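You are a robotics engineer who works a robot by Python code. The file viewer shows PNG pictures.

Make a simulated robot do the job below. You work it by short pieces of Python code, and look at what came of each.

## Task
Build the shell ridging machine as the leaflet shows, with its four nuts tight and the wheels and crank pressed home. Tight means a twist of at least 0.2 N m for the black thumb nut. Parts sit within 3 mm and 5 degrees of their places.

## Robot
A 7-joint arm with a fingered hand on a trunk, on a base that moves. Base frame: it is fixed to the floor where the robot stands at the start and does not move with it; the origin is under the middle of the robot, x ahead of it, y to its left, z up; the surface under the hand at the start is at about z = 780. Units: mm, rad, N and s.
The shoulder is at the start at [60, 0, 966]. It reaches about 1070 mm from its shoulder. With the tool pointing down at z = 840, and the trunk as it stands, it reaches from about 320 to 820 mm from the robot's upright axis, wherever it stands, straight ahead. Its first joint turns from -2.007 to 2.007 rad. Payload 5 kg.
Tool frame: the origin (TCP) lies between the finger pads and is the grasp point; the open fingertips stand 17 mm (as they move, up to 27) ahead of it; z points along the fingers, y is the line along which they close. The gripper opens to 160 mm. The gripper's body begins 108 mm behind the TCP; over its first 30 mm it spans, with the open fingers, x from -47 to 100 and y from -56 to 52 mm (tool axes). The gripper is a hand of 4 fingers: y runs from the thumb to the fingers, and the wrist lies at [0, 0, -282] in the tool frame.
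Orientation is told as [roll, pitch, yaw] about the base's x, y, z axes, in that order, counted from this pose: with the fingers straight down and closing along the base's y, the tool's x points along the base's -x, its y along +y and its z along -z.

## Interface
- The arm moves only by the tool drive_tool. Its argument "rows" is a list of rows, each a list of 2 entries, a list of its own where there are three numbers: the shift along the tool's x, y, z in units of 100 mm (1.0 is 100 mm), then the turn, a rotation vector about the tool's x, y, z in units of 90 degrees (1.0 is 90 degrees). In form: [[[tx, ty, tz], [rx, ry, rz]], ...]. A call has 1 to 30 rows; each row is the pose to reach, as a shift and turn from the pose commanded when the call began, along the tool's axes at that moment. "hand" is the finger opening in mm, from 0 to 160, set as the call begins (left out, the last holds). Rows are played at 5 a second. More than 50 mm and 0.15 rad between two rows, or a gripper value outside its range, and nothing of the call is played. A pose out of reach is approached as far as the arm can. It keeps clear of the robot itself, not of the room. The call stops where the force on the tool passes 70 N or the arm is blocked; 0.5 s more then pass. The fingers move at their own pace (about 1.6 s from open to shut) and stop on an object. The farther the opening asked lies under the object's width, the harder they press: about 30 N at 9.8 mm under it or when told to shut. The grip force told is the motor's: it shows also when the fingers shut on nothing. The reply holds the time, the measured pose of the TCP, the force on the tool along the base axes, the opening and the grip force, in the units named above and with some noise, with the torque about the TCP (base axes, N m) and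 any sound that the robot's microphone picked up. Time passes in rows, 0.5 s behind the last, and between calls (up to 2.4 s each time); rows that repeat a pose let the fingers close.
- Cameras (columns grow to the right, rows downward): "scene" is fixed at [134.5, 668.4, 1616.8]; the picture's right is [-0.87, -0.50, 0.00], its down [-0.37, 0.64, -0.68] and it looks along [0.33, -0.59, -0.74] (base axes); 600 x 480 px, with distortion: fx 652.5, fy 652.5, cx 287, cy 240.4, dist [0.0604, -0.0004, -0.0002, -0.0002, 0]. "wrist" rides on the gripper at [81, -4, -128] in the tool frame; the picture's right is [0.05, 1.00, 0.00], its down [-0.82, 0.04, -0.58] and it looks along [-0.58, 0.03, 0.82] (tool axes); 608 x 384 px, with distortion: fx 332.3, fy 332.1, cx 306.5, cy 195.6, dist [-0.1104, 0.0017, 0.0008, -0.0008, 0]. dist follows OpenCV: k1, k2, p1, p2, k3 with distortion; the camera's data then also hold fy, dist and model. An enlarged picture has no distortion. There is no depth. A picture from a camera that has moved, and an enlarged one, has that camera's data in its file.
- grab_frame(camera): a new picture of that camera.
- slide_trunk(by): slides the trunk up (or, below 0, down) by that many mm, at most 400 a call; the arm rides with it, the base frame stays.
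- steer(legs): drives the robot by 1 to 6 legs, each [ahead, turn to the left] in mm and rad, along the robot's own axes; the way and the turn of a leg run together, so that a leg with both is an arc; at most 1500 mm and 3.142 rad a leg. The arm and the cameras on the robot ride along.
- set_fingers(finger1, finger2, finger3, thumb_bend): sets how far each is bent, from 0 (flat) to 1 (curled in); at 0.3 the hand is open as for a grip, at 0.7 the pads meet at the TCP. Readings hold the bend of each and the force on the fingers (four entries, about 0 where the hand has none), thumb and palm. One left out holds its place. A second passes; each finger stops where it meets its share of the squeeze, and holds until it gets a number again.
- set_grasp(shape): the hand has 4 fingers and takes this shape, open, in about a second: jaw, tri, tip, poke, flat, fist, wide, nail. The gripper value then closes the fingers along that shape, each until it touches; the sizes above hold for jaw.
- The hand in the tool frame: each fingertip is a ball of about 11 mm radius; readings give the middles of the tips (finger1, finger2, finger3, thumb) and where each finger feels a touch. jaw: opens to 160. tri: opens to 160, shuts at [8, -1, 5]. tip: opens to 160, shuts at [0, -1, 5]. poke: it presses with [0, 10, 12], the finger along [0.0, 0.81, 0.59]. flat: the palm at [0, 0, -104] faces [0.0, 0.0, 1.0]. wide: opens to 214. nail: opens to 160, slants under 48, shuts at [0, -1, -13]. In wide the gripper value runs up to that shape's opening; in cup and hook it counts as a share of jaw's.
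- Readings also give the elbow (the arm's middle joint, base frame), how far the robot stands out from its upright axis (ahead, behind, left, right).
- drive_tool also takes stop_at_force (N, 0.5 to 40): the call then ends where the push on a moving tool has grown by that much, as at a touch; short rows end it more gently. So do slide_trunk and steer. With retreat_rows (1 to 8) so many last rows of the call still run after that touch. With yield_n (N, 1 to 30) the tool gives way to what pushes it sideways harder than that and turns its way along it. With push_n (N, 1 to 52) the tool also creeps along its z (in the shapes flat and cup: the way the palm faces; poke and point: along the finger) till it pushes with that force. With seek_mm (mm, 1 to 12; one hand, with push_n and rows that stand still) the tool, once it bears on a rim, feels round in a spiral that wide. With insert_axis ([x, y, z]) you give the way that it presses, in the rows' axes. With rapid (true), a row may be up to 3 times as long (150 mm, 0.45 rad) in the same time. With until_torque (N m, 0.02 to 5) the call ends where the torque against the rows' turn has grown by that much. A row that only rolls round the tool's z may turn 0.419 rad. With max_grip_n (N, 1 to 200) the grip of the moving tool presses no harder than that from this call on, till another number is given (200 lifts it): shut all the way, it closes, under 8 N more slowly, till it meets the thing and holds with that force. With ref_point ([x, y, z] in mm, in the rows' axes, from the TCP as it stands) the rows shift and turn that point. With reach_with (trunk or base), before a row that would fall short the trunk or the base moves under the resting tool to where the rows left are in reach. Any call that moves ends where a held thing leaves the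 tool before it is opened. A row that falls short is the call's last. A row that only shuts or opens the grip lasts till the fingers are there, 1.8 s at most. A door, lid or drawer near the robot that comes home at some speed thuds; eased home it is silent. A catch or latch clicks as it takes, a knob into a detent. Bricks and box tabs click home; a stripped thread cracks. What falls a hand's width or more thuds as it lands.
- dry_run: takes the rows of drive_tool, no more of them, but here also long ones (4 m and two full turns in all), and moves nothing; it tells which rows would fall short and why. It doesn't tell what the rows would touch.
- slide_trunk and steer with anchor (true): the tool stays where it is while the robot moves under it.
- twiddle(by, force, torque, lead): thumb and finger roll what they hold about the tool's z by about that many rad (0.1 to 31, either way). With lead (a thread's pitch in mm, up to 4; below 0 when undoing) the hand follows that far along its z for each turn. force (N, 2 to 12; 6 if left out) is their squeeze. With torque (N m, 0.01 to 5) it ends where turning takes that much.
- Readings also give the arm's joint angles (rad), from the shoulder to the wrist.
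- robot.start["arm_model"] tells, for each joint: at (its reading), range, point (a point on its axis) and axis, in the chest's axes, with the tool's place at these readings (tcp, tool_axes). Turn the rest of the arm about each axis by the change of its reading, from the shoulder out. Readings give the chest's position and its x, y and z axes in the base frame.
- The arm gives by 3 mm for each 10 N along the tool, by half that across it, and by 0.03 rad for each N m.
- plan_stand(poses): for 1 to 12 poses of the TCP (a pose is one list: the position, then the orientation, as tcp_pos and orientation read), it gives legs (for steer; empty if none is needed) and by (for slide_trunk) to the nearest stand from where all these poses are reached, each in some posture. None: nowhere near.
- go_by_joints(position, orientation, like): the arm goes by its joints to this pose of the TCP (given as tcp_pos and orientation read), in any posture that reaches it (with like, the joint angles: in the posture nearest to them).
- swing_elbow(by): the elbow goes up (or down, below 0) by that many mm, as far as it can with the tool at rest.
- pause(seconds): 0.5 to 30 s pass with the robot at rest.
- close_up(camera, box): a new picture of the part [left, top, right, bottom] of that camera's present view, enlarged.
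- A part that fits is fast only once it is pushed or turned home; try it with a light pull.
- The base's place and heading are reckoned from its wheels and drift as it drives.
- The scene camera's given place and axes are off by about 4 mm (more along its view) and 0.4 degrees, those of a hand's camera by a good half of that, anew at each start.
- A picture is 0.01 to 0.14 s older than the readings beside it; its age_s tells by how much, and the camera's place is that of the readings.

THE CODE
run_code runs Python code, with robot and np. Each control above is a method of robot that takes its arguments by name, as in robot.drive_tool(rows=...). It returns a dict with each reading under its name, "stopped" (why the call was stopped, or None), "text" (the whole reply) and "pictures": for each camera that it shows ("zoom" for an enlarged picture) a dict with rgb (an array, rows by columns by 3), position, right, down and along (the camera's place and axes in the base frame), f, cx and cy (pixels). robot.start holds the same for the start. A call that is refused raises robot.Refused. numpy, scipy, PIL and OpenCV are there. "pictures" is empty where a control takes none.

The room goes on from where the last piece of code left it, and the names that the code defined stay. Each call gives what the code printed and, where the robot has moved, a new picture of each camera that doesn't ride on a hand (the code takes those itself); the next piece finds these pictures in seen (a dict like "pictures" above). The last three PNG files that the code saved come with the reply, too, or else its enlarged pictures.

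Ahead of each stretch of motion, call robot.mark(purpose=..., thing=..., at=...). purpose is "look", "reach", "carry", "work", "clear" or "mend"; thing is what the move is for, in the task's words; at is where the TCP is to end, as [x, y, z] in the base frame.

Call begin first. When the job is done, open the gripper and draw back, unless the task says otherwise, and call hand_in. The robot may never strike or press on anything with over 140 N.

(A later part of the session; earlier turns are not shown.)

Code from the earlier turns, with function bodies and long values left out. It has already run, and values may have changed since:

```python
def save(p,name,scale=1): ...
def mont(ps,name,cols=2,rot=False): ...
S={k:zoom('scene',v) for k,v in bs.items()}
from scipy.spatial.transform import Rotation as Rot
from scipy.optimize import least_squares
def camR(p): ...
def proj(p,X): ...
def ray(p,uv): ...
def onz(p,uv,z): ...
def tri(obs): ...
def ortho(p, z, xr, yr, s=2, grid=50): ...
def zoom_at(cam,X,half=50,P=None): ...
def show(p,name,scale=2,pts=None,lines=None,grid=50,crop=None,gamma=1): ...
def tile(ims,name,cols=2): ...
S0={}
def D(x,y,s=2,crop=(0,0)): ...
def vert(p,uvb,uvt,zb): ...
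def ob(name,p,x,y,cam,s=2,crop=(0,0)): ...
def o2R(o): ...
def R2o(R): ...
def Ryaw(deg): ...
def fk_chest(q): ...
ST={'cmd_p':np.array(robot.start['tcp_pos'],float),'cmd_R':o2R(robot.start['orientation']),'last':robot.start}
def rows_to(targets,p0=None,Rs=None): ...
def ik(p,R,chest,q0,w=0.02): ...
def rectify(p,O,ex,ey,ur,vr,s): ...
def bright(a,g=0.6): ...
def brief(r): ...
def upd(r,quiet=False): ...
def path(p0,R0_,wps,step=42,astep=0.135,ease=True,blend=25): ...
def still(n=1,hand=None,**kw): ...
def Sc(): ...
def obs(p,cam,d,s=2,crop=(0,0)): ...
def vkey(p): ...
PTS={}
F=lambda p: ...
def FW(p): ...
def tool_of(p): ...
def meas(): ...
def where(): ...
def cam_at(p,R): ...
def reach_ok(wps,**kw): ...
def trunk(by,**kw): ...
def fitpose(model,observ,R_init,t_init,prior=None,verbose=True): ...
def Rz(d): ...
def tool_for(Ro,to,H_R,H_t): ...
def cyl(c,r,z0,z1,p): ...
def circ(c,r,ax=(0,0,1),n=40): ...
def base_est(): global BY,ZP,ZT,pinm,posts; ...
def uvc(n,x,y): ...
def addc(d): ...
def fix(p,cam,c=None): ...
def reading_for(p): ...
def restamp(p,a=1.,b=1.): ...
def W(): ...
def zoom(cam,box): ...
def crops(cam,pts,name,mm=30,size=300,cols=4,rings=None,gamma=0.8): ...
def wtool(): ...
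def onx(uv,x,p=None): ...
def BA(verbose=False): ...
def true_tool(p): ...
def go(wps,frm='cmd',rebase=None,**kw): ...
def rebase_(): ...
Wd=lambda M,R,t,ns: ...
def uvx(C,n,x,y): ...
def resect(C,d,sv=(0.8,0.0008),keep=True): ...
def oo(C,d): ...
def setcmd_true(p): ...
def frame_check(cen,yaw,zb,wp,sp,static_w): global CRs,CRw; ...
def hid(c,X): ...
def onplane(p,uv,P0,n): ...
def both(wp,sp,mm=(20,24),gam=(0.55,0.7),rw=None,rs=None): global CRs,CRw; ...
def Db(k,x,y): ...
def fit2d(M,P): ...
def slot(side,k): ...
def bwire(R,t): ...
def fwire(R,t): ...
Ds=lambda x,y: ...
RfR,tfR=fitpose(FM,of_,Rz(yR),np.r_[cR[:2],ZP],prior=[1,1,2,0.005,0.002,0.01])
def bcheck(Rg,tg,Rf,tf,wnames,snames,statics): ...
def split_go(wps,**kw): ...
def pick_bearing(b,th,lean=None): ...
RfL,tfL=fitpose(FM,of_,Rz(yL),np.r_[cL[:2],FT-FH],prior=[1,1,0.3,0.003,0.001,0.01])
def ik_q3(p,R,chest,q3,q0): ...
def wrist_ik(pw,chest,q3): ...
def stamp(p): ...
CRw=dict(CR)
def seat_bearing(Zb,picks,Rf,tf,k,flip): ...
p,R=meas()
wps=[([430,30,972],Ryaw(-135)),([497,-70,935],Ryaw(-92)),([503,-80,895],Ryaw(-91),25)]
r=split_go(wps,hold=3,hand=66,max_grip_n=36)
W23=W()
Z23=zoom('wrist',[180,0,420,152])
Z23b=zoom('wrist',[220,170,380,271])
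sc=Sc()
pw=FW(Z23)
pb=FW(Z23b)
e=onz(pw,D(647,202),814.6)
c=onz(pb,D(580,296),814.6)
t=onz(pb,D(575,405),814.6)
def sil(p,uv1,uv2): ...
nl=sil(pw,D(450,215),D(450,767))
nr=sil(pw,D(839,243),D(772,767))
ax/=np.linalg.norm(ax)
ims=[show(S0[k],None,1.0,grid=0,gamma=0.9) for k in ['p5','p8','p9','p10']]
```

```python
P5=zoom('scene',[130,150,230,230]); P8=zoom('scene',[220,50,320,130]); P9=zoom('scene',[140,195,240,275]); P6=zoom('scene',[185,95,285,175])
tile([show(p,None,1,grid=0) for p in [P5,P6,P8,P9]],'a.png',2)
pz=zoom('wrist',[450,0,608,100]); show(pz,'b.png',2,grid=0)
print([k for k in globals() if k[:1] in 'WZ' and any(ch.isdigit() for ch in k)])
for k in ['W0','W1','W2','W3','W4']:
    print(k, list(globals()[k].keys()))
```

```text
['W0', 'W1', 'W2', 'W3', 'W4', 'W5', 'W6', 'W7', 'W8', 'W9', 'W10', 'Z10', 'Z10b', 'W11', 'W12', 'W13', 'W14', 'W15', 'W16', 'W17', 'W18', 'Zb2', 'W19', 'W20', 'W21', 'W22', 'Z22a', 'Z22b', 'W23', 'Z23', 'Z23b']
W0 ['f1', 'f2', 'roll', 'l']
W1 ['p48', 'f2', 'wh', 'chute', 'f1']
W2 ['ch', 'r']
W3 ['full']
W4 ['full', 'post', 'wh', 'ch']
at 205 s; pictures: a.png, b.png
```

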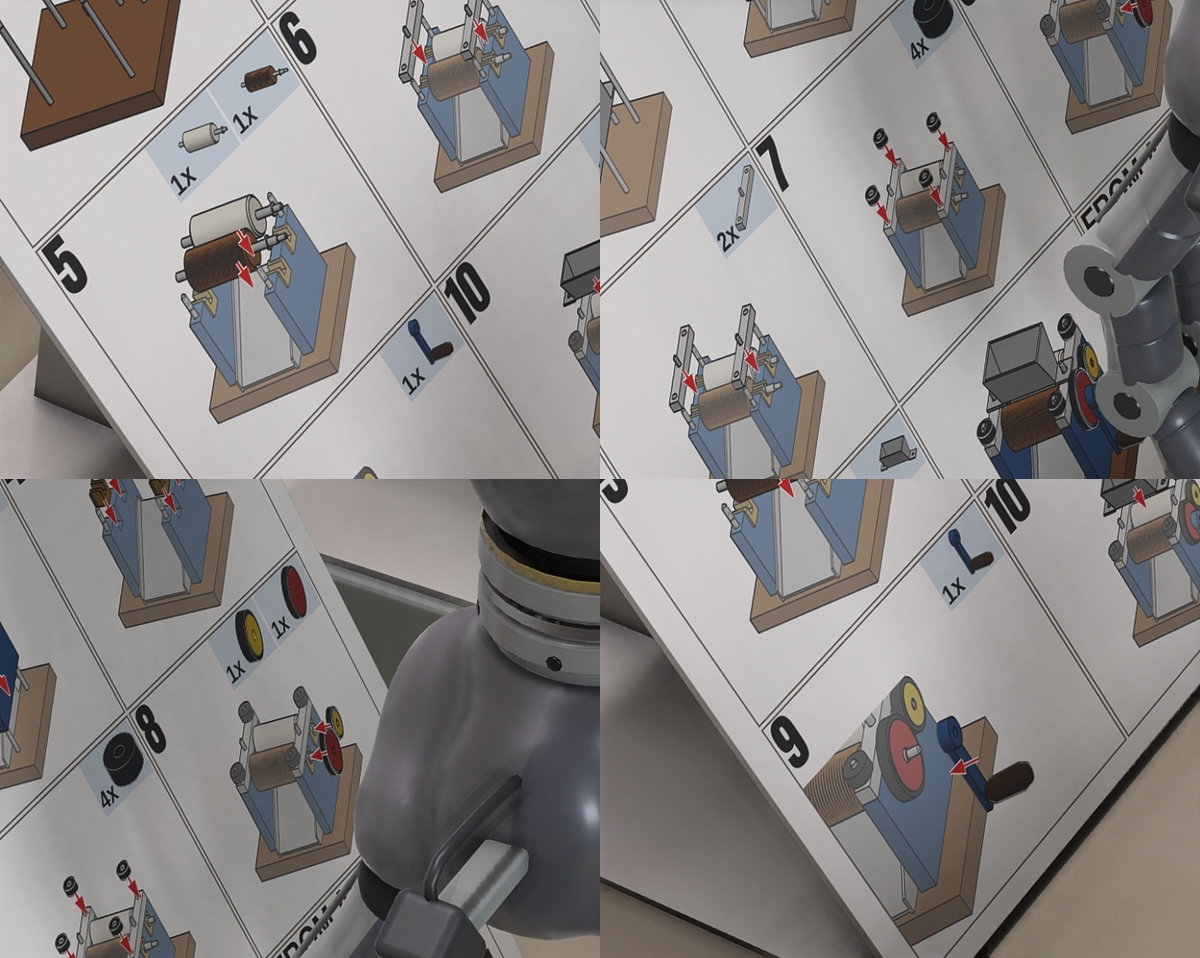

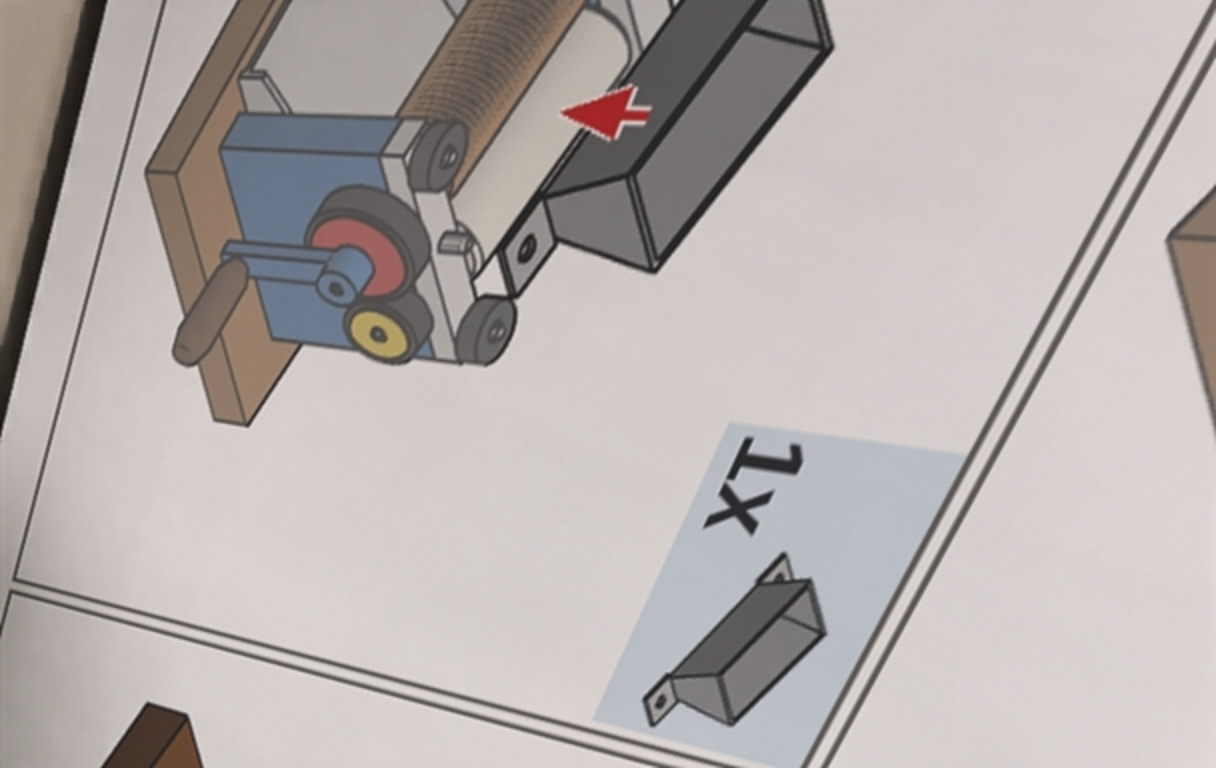

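```python
Z23c=zoom('wrist',[100,0,252,96]); show(Z23c,'a.png',2,gamma=0.7)
pf=FW(W23); tp,tR=true_tool(W23)
for n,uv,xo in [('thumbDIP',D(345,345),14),('thumbPIP',D(157,456),16.5),('f1DIP',D(938,228),30+12),('f1PIP',D(1106,338),30+13)]:
    X=onplane(pf,uv,tp+tR[:,0]*xo,tR[:,0]); print(n,tR.T@(X-tp))
Z23d=zoom('scene',[270,165,400,269]); show(Z23d,'b.png',2,gamma=0.8)
```

```text
thumbDIP [ 14.   -52.31 -20.86]
thumbPIP [ 16.5  -68.96 -58.04]
f1DIP [ 42.    57.25 -17.65]
f1PIP [ 43.    64.5  -57.68]
at 205 s; pictures: a.png, b.png
```

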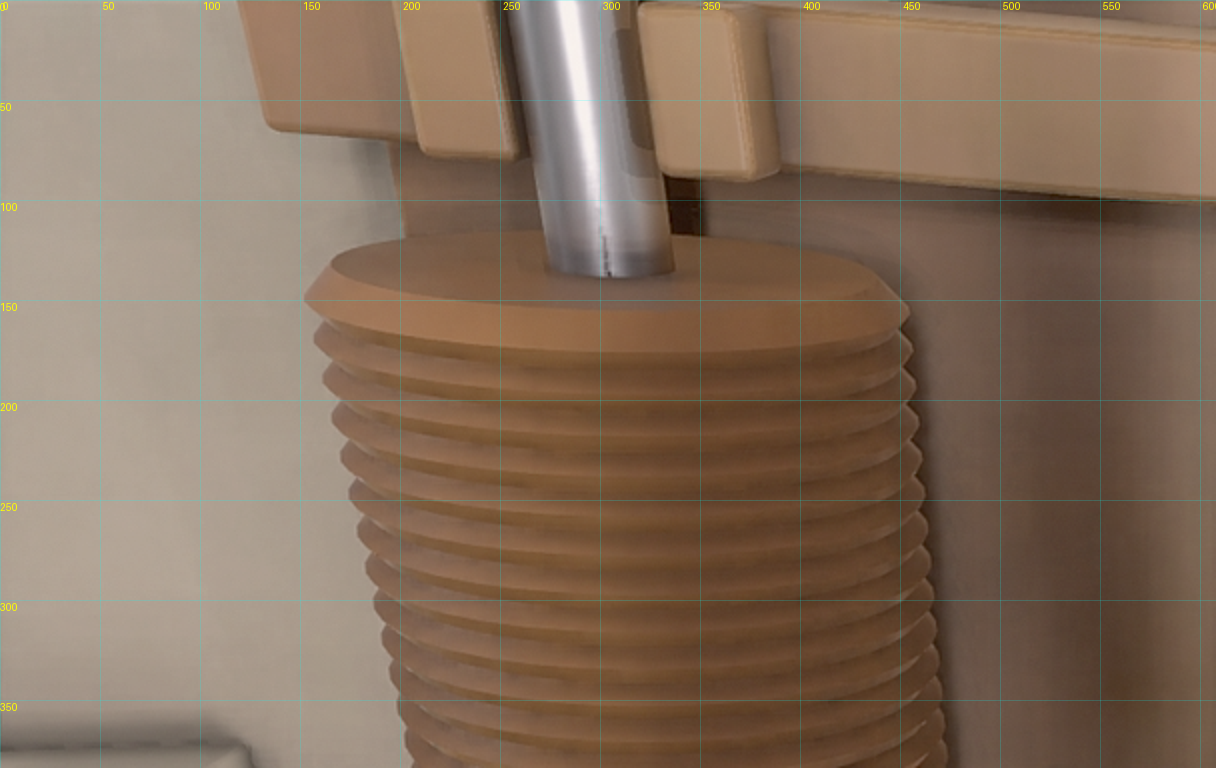

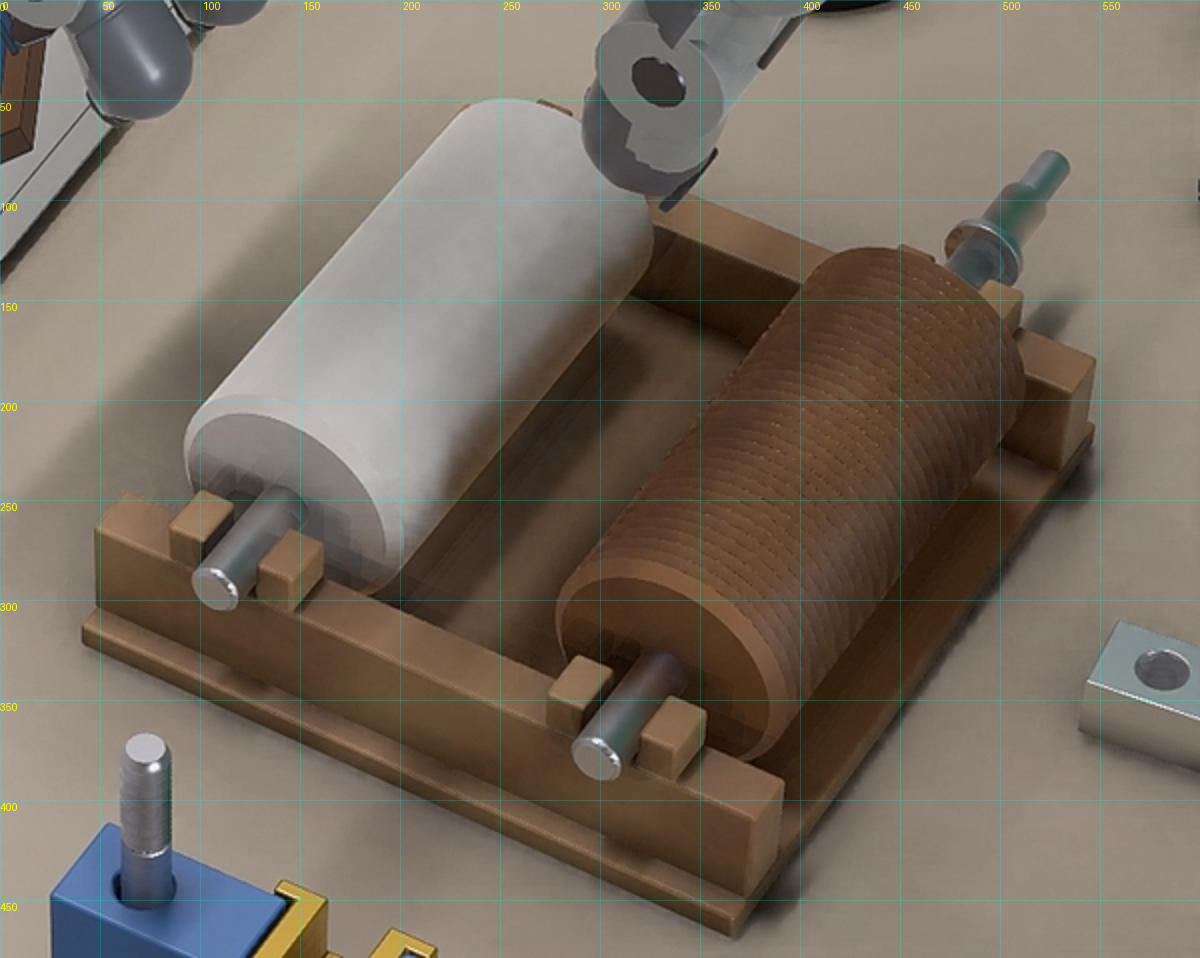

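```python
pc_=FW(Z23c)
eb=onz(pc_,D(606,272),814.6); print('brown near end',eb)
nl=sil(pc_,D(304,297),D(405,750)); nr=sil(pc_,D(909,312),D(947,755))
ax=np.cross(nl,nr); ax/=np.linalg.norm(ax); print('axis',ax,np.degrees(np.arctan2(ax[1],ax[0])))
print('radius',(eb-pc_['position'])@nl,(eb-pc_['position'])@nr)
ps=F(Z23d)
for n,uv in [('w_end',(216,588)),('b_end',(597,758)),('b_collar',(983,255)),('b_tip',(1053,166))]:
    print(n,onz(ps,D(*uv),814.6))
print(tp,np.degrees(R2o(tR)))
```

```text
brown near end [423.79 -24.49 814.6 ]
axis [-0.04 -1.    0.02] -92.16009264416297
radius -23.18578287657503 24.45235114299371
w_end [503.58  -3.19 814.6 ]
b_end [423.75   0.25 814.6 ]
b_collar [ 417.53 -153.78  814.6 ]
b_tip [ 416.03 -183.89  814.6 ]
[504.08 -77.96 893.2 ] [  0.04   0.15 -91.06]
at 205 s; pictures: none, as the robot has not moved
```

```python
Rg=Ryaw(-92.3); G=np.array([503.0,-77.8,818.6])
robot.mark(purpose='reach',thing='white roller',at=list(G))
split_go([(G+[0,0,40],Rg,30),(G,Rg,16)],hand=56,hold=1)
r=still(3,hand=36,max_grip_n=36)
print(r['fingertips'],r['bend'])
W24=W(); show(W24,'a.png',2,gamma=0.8); where()
```

```text
t=206.6 p=[503.2, -79.1, 818.5] o=[ -0.06   0.17 -92.13] F=[0.4, 0.0, -0.2] T=[0.03, 0.02, 0.01] w=56.6 gf=0.0 ff=[0.1, 0.1, 0.1, 0.1, 0.1, 0.0] q=[-0.131, 0.649, -0.361, 1.674, 0.014, 1.019, -0.585]
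  joints allow a turn about the tool's z of: [5.061, -2.967]
t=208.3 p=[502.7, -79.1, 818.1] o=[ -0.06   0.17 -92.13] F=[-1.0, -0.2, 0.6] T=[0.02, -0.03, 0.01] w=42.6 gf=18.7 ff=[6.6, 6.4, 6.3, 0.0, 20.1, 0.1] q=[-0.131, 0.649, -0.361, 1.676, 0.014, 1.018, -0.585]
  mean force: [-0.48, 0.03, -0.02] | touch: [[29.7, 24.8, 6.3], [0.0, 23.7, 5.3], [-30.3, 23.8, 6.0], [0.0, -23.3, 5.3]] | joints allow a turn about the tool's z of: [5.061, -2.967]
[[30.1, 31.7, 6.1], [0.0, 31.5, 6.1], [-29.9, 32.0, 5.5], [-0.3, -33.5, 4.2]] [0.59, 0.59, 0.59, 0.6]
at [502.7  -78.93 818.12] [ -0.05   0.16 -92.1 ]
at 208 s; pictures: scene, a.png
```

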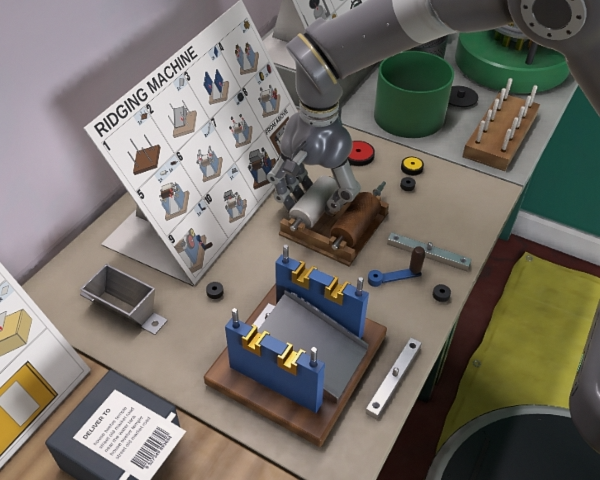

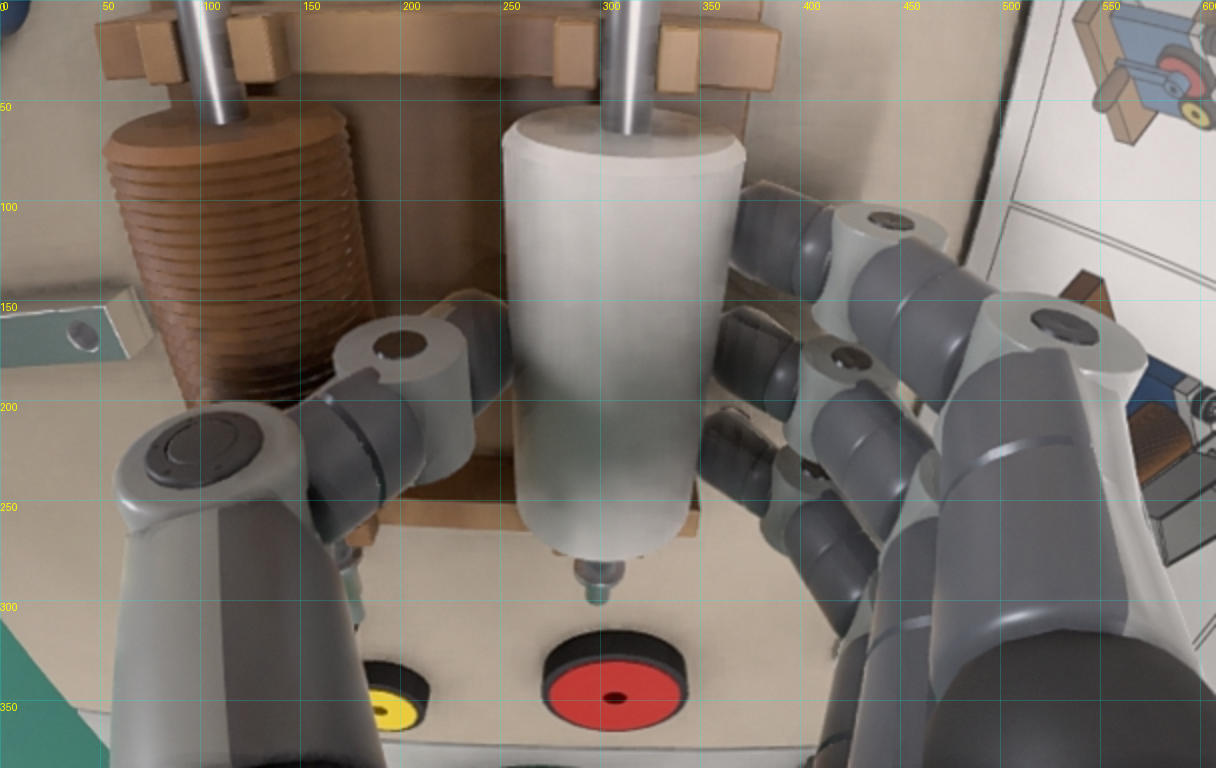

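```python
Z24a=zoom('wrist',[236,0,388,96]); Z24b=zoom('wrist',[226,230,378,326])
tp,tR=true_tool(W24)
cR=tfR+RfR@np.array([27,0,0]); cL=tfL+RfL@np.array([27,0,0]); print(cR,cL,tfR,tfL)
Cw=(cR+cL)/2; Cw[2]=898.2; yawM=np.degrees(np.arctan2(*(cR-cL)[[1,0]])); print(Cw,yawM)
# roller in the tool frame (from the cradle pose)
c0=np.array([502.0,-77.6,814.6]); Hc=tR.T@(c0-tp); print('in hand',Hc)
Rp=Ryaw(yawM-0.1+0.0); Tp=Cw-Rp@Hc; print('place',Tp)
robot.mark(purpose='carry',thing='white roller',at=list(Tp))
p0=ST['cmd_p'].copy()
wps=[(p0+[0,0,22],Rg,14),(p0+[-6,12,110],Rg,42),(np.array([450,30,982.]),Rp,42),(np.array([Tp[0]+3,Tp[1]-50,985.]),Rp,42),(np.array([Tp[0],Tp[1]-4,968.]),Rp,30),(Tp+[0,0,24],Rp,20)]
split_go(wps,hold=3)
print(ST['last']['fingertips'])
W25=W(); show(W25,'a.png',2,gamma=0.8); where()
S25=zoom('scene',[215,235,385,371]); show(S25,'b.png',2,gamma=0.8)
```

```text
[409.   136.15 807.75] [411.34 263.72 807.81] [382.01 136.71 807.73] [384.34 264.08 807.81]
[410.17 199.93 898.2 ] -91.05016225767008
in hand [ 1.29 -0.75  3.53]
place [410.89 198.63 901.73]
t=212.0 p=[409.5, 199.3, 929.3] o=[  0.06  -0.17 -91.04] F=[0.1, 2.2, 1.2] T=[-0.15, 0.01, 0.01] w=42.4 gf=19.5 ff=[5.8, 6.5, 7.0, 0.0, 18.7, 0.0] q=[-0.637, 0.354, -0.293, 1.801, -0.208, 1.18, -0.007]
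  mean force: [0.98, 2.49, 1.54] | touch: [[30.5, 24.1, 5.7], [-0.2, 23.3, 6.5], [-29.6, 24.9, 4.9], [0.0, -22.1, 5.0]] | joints allow a turn about the tool's z of: [4.712, -3.142]
[[29.9, 33.1, 6.8], [0.0, 31.5, 6.1], [-29.9, 32.0, 5.5], [0.0, -32.0, 4.4]]
at [409.9  199.13 929.52] [  0.07  -0.2  -90.99]
at 212 s; pictures: scene, a.png, b.png
```

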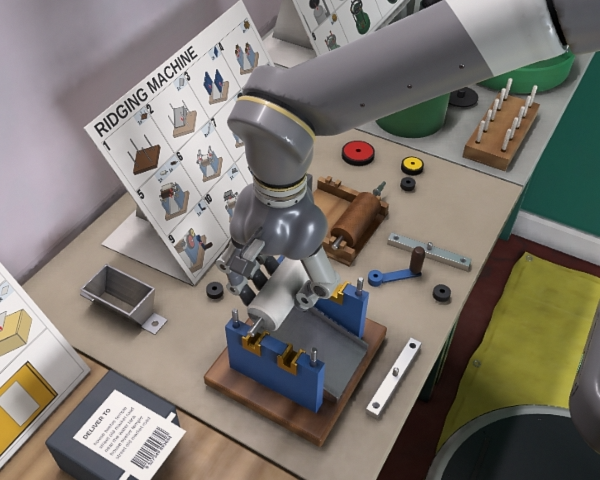

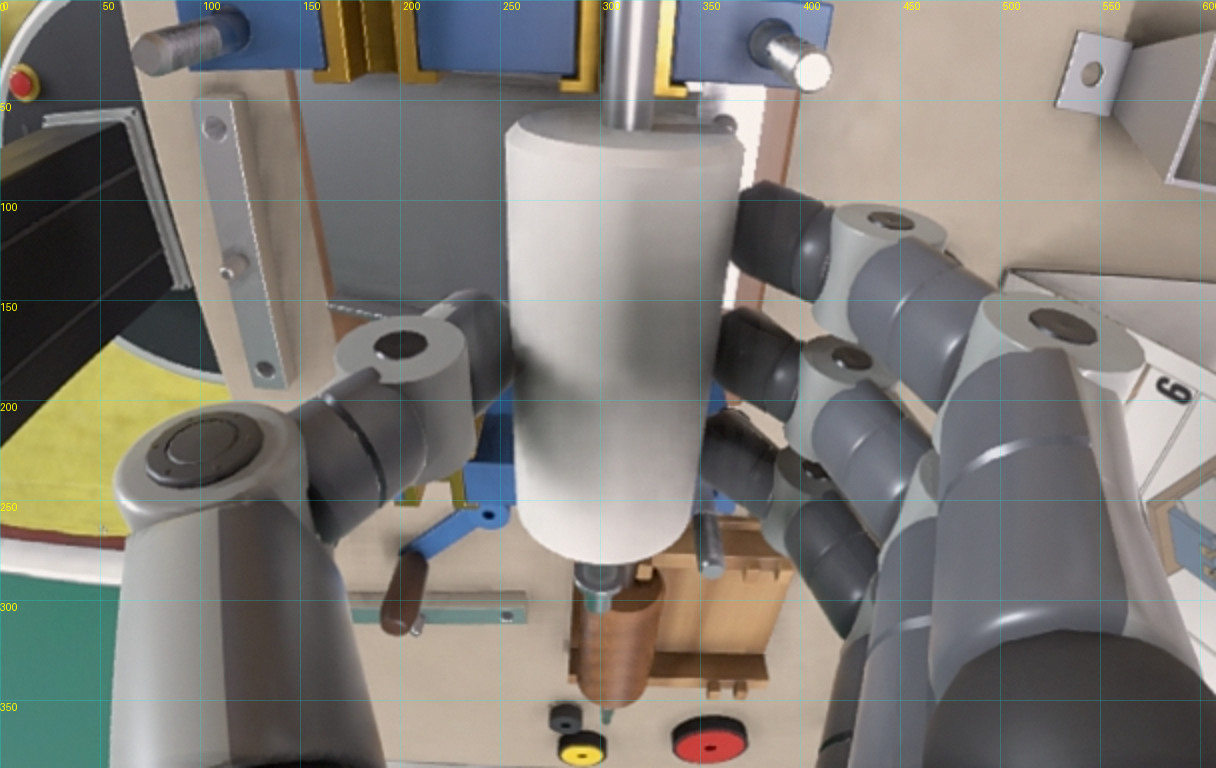

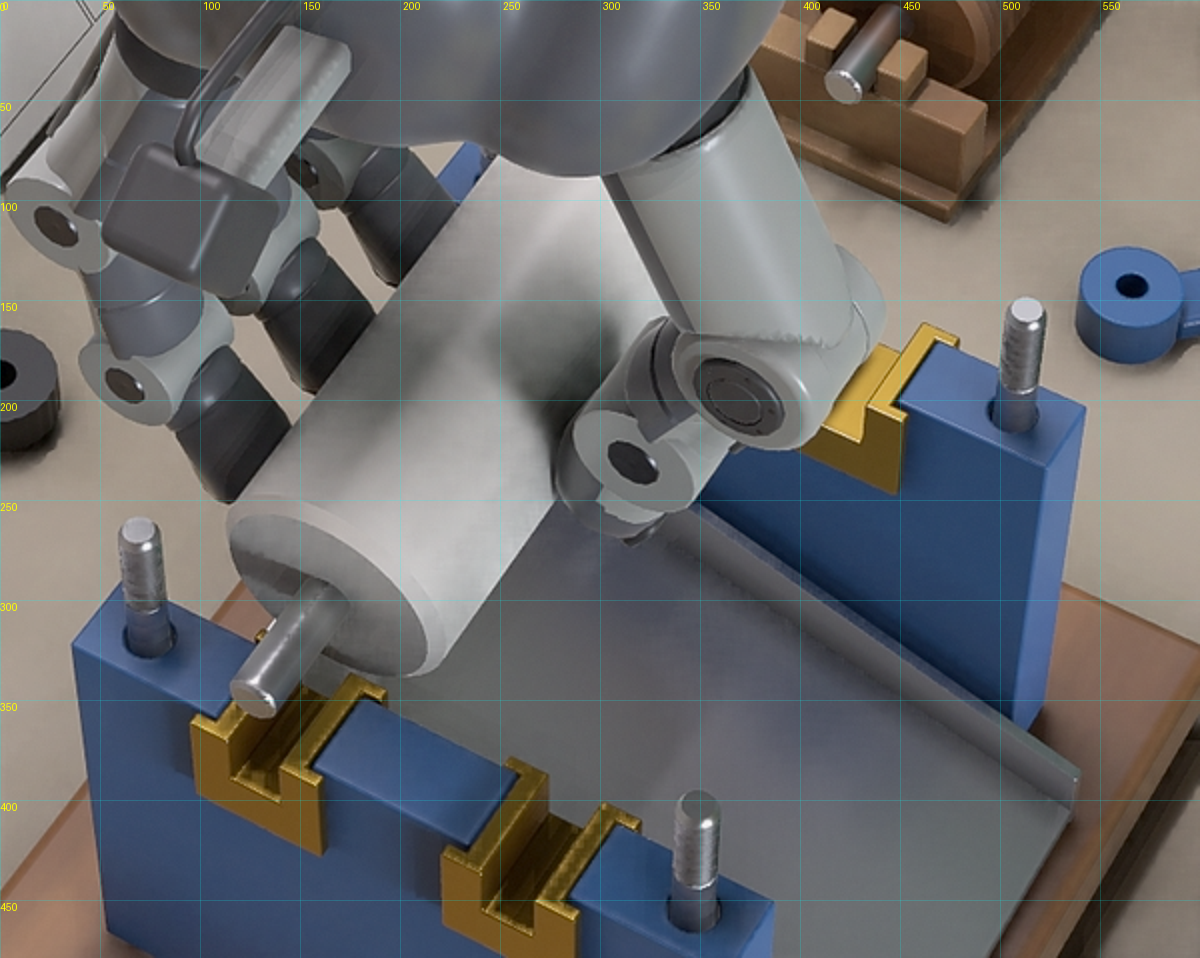

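```python
print(ST['cmd_p'])
Z25a=zoom('wrist',[236,0,388,96]); Z25b=zoom('wrist',[226,230,378,326])
both({k:PTS[k] for k in ['postA','postB','postD','hop_h1','bar1_h1','crank_h','red','yel']},{'wend':np.array([411.3,276,926.]),'postA':PTS['postA'],'postB':PTS['postB'],'postC':PTS['postC']})
show(Z25a,'a.png',2,gamma=0.8); 
tile([show(Z24a,None,1,gamma=0.8),show(Z25a,None,1,gamma=0.8),show(Z24b,None,1,gamma=0.8),show(Z25b,None,1,gamma=0.8)],'b.png',2)
```

```text
[409.9  199.13 929.52]
at 212 s; pictures: c.png, a.png, b.png
```

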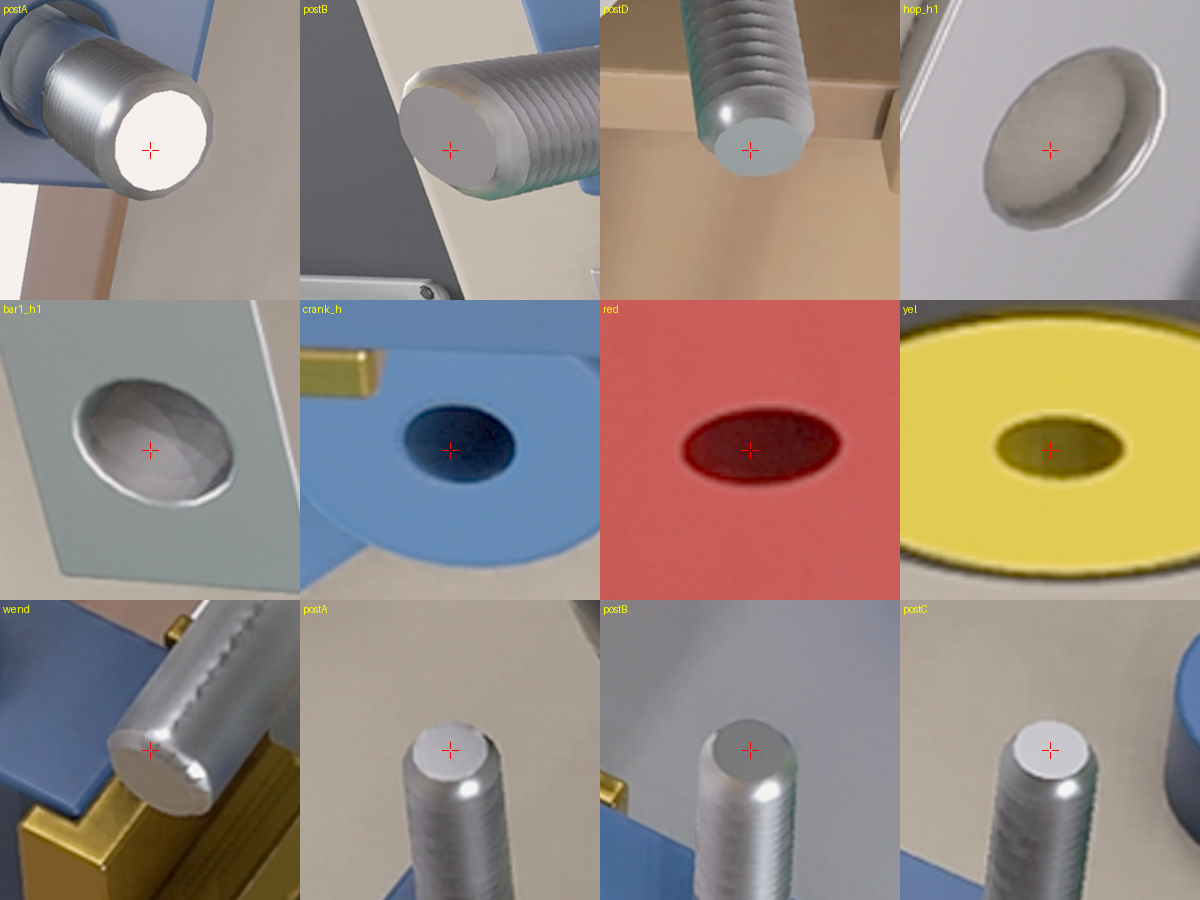

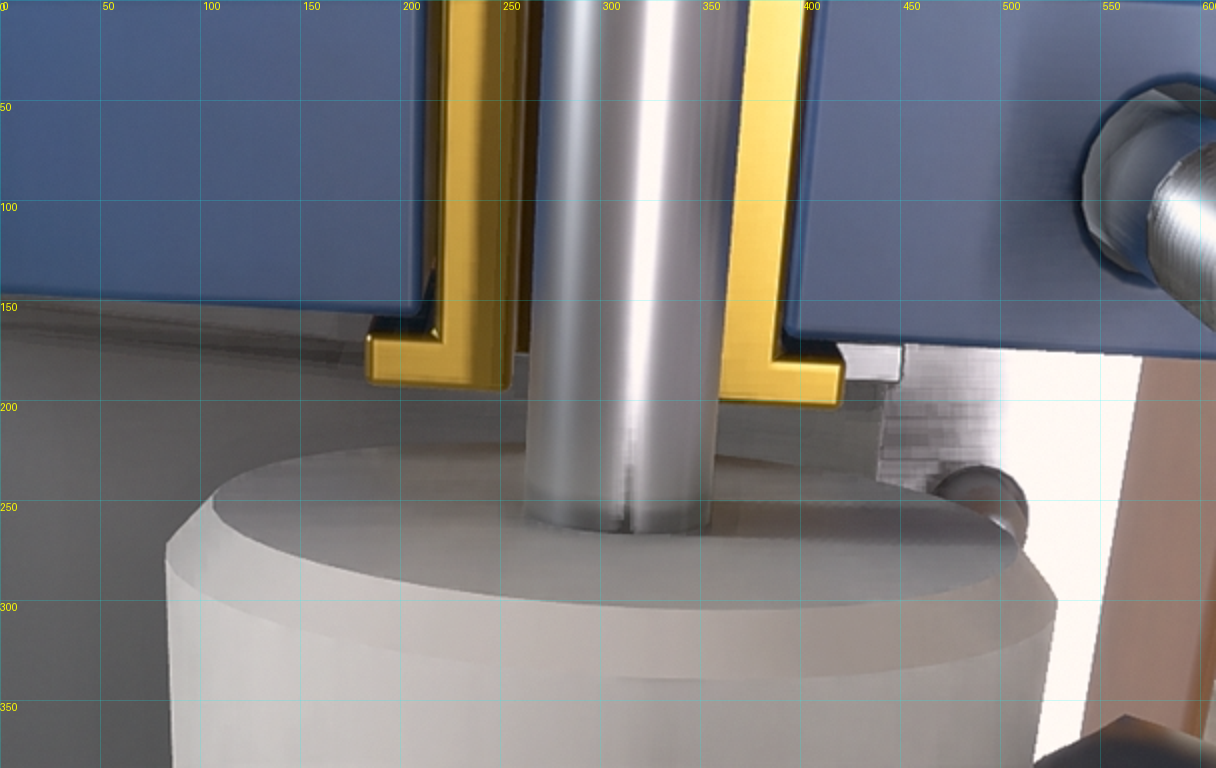

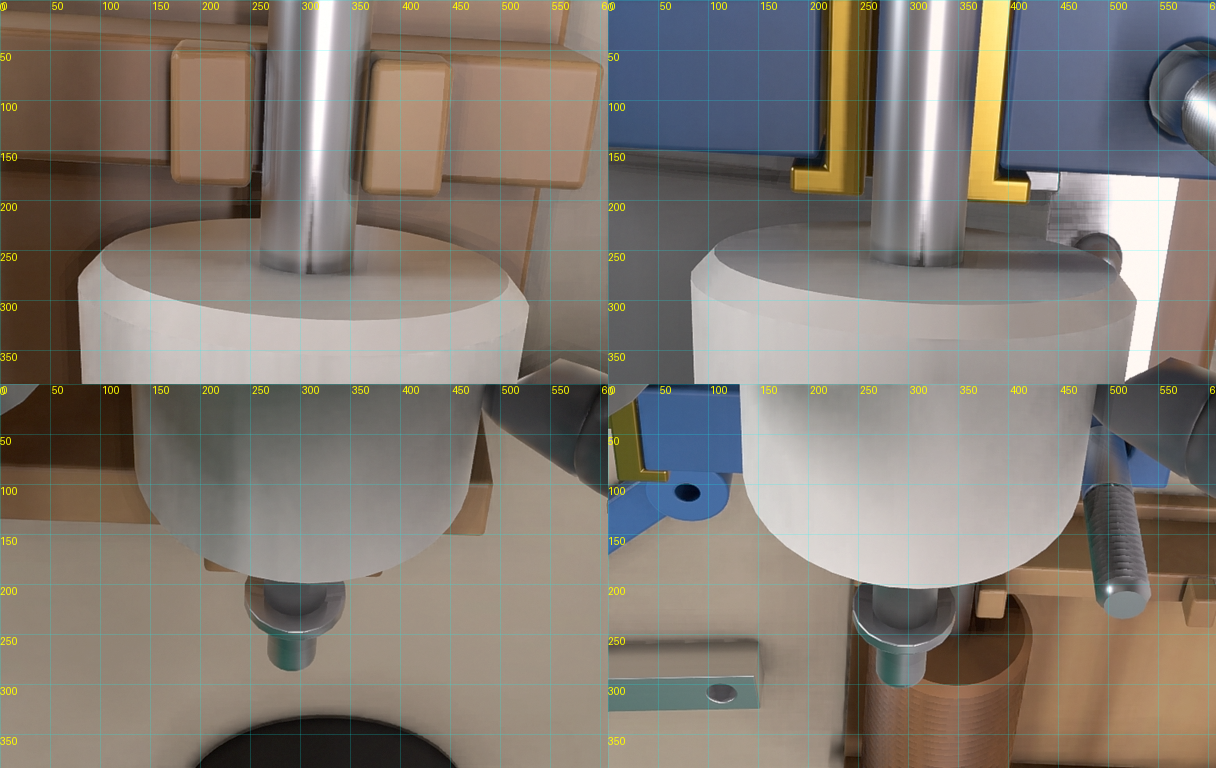

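```python
resect(CRw,{'postA':(161,140),'postB':(448,135),'postD':(759,147),'hop_h1':(1075,138),'bar1_h1':(154,442),'crank_h':(459,443),'red':(762,447),'yel':(1060,447)},keep=False)
tp,tR=true_tool(Z25a); print(tp,np.degrees(R2o(tR)))
pa=FW(Z25a)
for n,uv in [('flL0',(366,385)),('flL1',(508,391)),('flR1',(838,407)),('flRi',(722,401)),('frameL',(0,292)),('frameR',(1100,355))]:
    print(n,onz(pa,D(*uv),906.2))
# roller axis from silhouettes (r=23.8)
def rollfit(pa,l1,l2,r1,r2,face,pb=None,collar=None,r=23.8):
    pass
# ellipse of the chamfer face: left,right,top,bottom extreme points
def fit_roller(obs,c_init,ax_init):
    # obs: list of (picture, uv, s along the axis from the left face, radius) points on circles
    def f(x):
        c=c_init+x[:3]; a=Rot.from_rotvec([x[3],0,x[4]]).apply(ax_init); res=[]
        for p,uv,s,r in obs:
            if r==0: res+=list((proj(p,c+a*s)[0]-uv)*np.linalg.norm(c+a*s-p['position'])/p['f'])
            else:
                q=proj(p,circ(c+a*s,r,a,720)); res.append(np.min(np.linalg.norm(q-uv,axis=1))*np.linalg.norm(c+a*s-p['position'])/p['f'])
        return np.array(res)
    s=least_squares(f,np.zeros(5),x_scale=[1,1,1,.01,.01],diff_step=None); x=s.x
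    return c_init+x[:3],Rot.from_rotvec([x[3],0,x[4]]).apply(ax_init),s.fun
p24=FW(Z24a); p24b=FW(Z24b)
e24=onz(p24,(305,268),814.6); c24=onz(p24b,(295,209),814.6); print(e24,c24,np.linalg.norm(e24-c24))
L=np.linalg.norm(e24-c24); d24=np.linalg.norm(e24-p24['position'])
w24=521-78.; w25=(1129-608)-(691-608.); print(w24,w25)
e25=pa['position']+ray(pa,(307.5,263))*d24*(450/446.); pb=FW(Z25b); v=ray(pb,(296,222.))
o=pb['position']; b=(o-e25)@v; tt=-b+np.sqrt(b*b-((o-e25)@(o-e25)-L*L)); c25=o+v*tt
print(e25,c25,np.degrees(np.arcsin((c25-e25)[2]/L)))
show(Z24a,'a.png',2,gamma=0.8)
```

```text
view [-0.43  0.29  0.86] [0.03 0.04 0.03] res [ 0.11 -0.15  0.05  0.19  0.07  0.06 -0.14 -0.13  0.02 -0.07 -0.07  0.07 -0.02  0.09 -0.03 -0.04]
[409.37 198.31 929.04] [  0.01  -0.23 -90.99]
flL0 [396.68 251.86 906.2 ]
flL1 [404.92 251.78 906.2 ]
flR1 [424.17 251.49 906.2 ]
flRi [417.39 251.61 906.2 ]
frameL [375.97 256.13 906.2 ]
frameR [439.01 254.71 906.2 ]
[504.98 -28.82 814.6 ] [ 499.79 -155.33  814.6 ] 126.62100836273449
443.0 438.0
[410.97 248.63 923.86] [408.13 122.14 928.79] 2.2300223495011973
at 212 s; pictures: a.png
```

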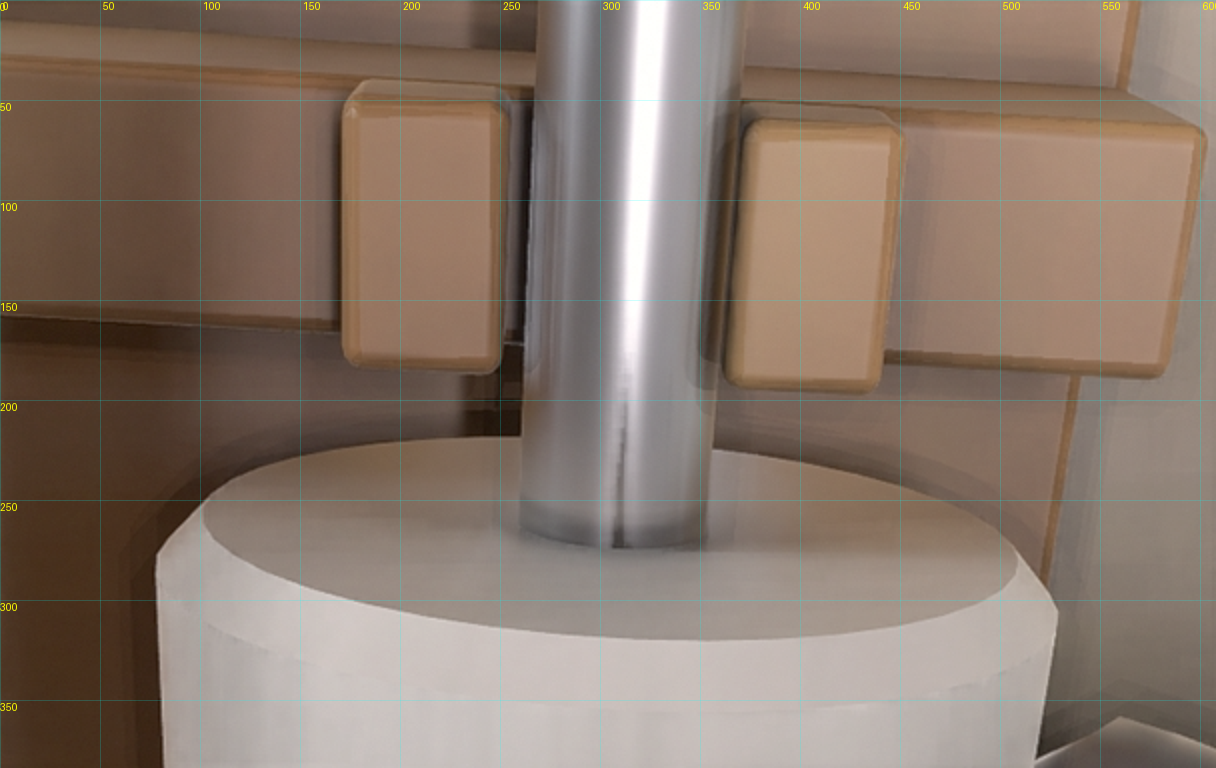

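```python
print('far top edge in cradle',onz(p24b,(307,198),838.4),' near top edge',onz(p24,D(660,712),838.4),'near face top',onz(p24,D(660,640),836.3),'near face bottom',onz(p24,D(560,437),792.9))
print('Z23 far',onz(FW(Z23b),D(612,199),838.4),'near',onz(FW(Z23),D(680,262),838.4),onz(FW(Z23),D(670,233),836.3))
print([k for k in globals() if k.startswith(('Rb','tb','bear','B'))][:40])
z=zoom('scene',[300,270,380,334]); show(z,'a.png',2,gamma=0.7)
print(robot.pause(seconds=0.5)['text']) if False else None
```

```text
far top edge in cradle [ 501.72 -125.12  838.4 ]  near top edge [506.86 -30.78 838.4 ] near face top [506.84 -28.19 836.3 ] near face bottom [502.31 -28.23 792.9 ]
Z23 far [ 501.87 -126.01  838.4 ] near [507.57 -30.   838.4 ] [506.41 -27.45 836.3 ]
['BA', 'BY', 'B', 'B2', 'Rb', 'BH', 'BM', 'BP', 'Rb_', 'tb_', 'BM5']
at 212 s; pictures: a.png
```

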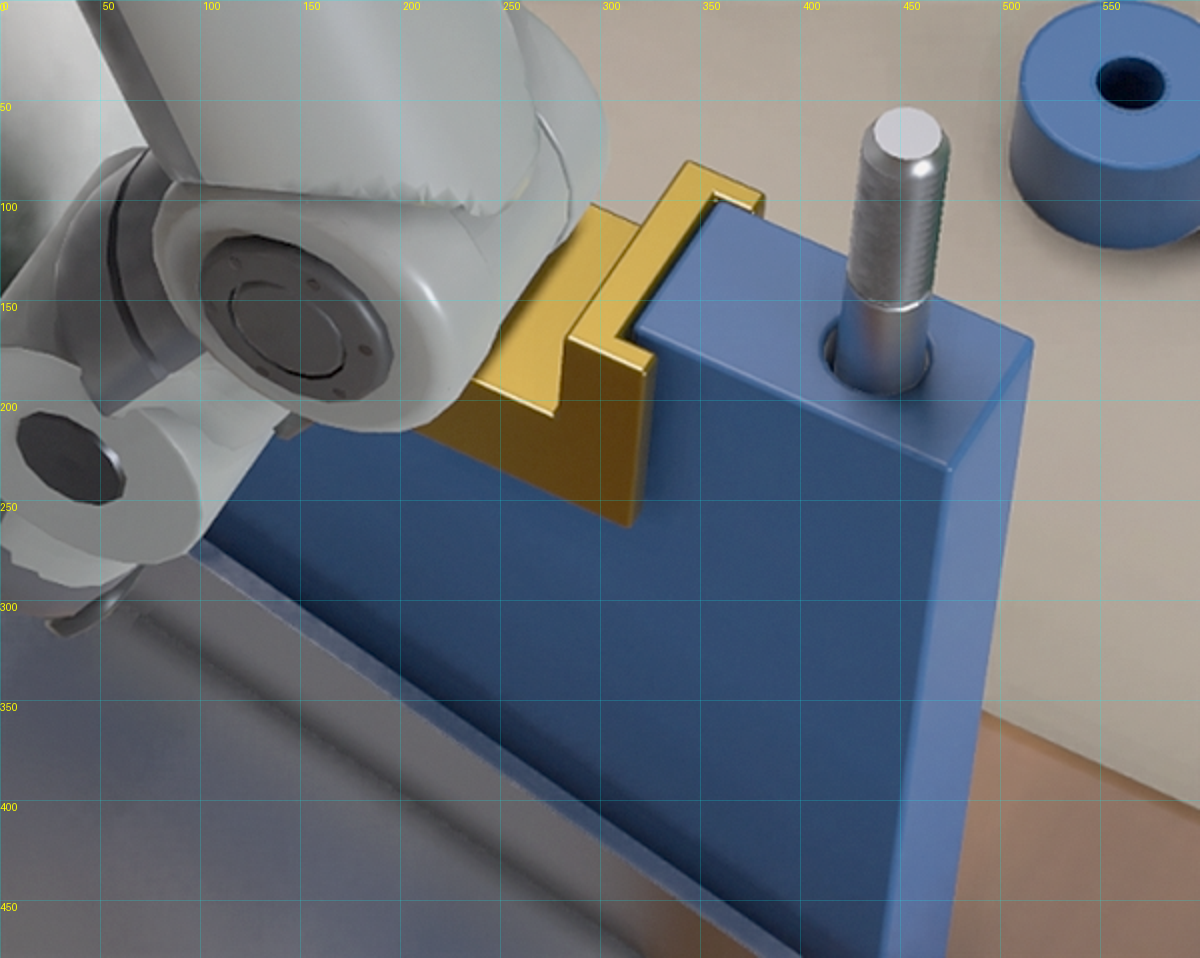

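```python
p0=ST['cmd_p'].copy(); R0_=ST['cmd_R'].copy()
print(p0)
go([(p0+[0.4,1.8,0.5],R0_,3),(p0+[0.4,1.8,-9],R0_,4)],ease=False,stop_at_force=4,hold=2,rebase=True)
Z26a=zoom('wrist',[236,0,388,96]); Z26b=zoom('wrist',[226,230,378,326])
tile([show(Z26a,None,1,gamma=0.8),show(Z26b,None,1,gamma=0.8)],'b.png',2); where()
```

```text
[409.9  199.13 929.52]
t=213.4 p=[410.8, 199.5, 918.0] o=[ -0.06  -0.11 -91.1 ] F=[-0.2, 0.4, -2.4] T=[0.0, -0.02, 0.03] w=42.4 gf=19.5 ff=[6.3, 6.4, 6.4, 0.1, 19.0, 0.0] q=[-0.634, 0.367, -0.288, 1.81, -0.192, 1.152, -0.002]
  mean force: [0.11, -0.05, -2.76] | touch: [[30.5, 23.9, 6.5], [-0.7, 23.7, 6.2], [-29.7, 24.5, 4.3], [-0.5, -23.0, 4.4]] | joints allow a turn about the tool's z of: [4.712, -3.316]
at [410.46 199.54 917.98] [ -0.07  -0.04 -91.09]
at 213 s; pictures: scene, b.png
```

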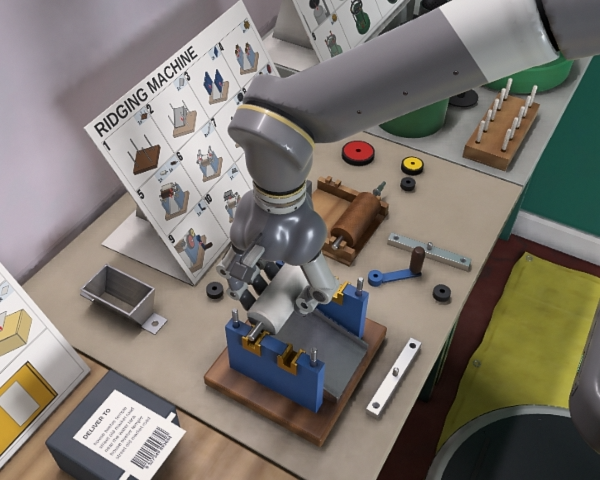

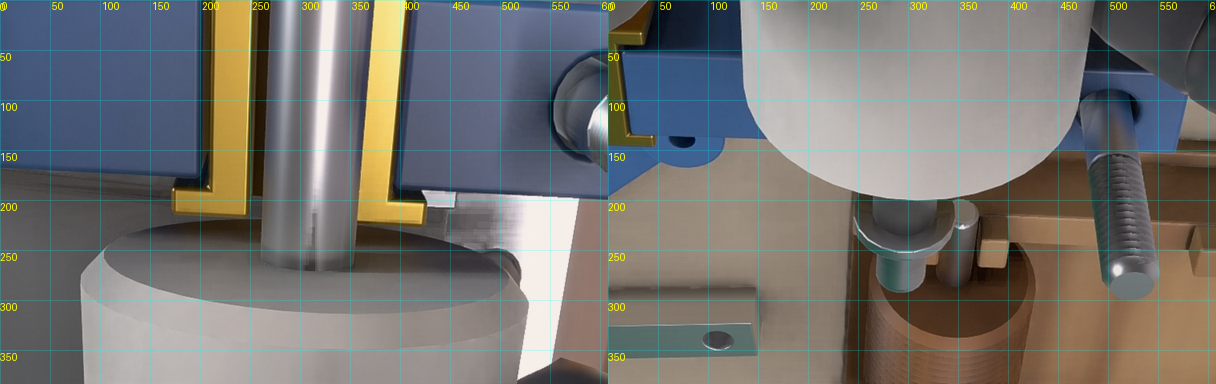

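```python
pa=FW(Z26a); pb=FW(Z26b)
a1=onz(pa,(246,212),906.2); a2=onz(pa,(173,210),906.2); a3=onz(pa,(424,224),906.2); sl=(a2+a3)/2
sh=onz(pa,(308,265),913.6); col=onz(pb,(296,213),915.5); pD=onz(pb,(1131-608,285),938.7)
print(a1,sl,sh,col,pD,PTS['postD'])
dx=((sl[0]-sh[0])+((408.75+pD[0]-PTS['postD'][0])-col[0]))/2; print(dx)
p0=ST['cmd_p'].copy(); R1=Rot.from_rotvec([np.radians(0.8),0,0]).as_matrix()@ST['cmd_R']
go([(p0+[dx,0,-5],R1,4),(p0+[dx,0,-19],R1,4)],ease=False,stop_at_force=5,hold=2,rebase=True)
Z27a=zoom('wrist',[236,0,388,96]); Z27b=zoom('wrist',[226,230,378,326])
tile([show(Z27a,None,1,gamma=0.8),show(Z27b,None,1,gamma=0.8)],'b.png',2); where()
```

```text
[405.43 253.39 906.2 ] [411.2  253.05 906.2 ] [412.19 249.82 913.6 ] [409.06 123.09 915.5 ] [439.55 137.2  938.7 ] [439.31 135.3  938.68]
-0.5249756861756794
t=215.1 p=[409.1, 198.8, 905.6] o=[  0.     0.57 -91.04] F=[-0.5, 0.6, -2.4] T=[-0.03, -0.02, 0.04] w=42.4 gf=19.3 ff=[6.8, 6.4, 6.3, 0.1, 19.8, 0.0] q=[-0.621, 0.379, -0.281, 1.833, -0.159, 1.105, -0.003]
  STOPPED: stopped in row 6: the force on the tool changed by as much as was asked; the commanded pose now lies on the row's line, as far along as the tool got
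  touch: [[29.8, 22.9, 5.2], [-0.7, 24.6, 6.6], [-29.1, 24.0, 5.6], [-0.6, -23.5, 3.8]] | joints allow a turn about the tool's z of: [4.712, -3.491] | stopped in row 6: the force on the tool changed by as much as was asked; the commanded pose now lies on the row's line, as far along as the tool got
at [409.32 199.28 904.87] [  0.06   0.66 -91.03]
at 215 s; pictures: scene, b.png
```

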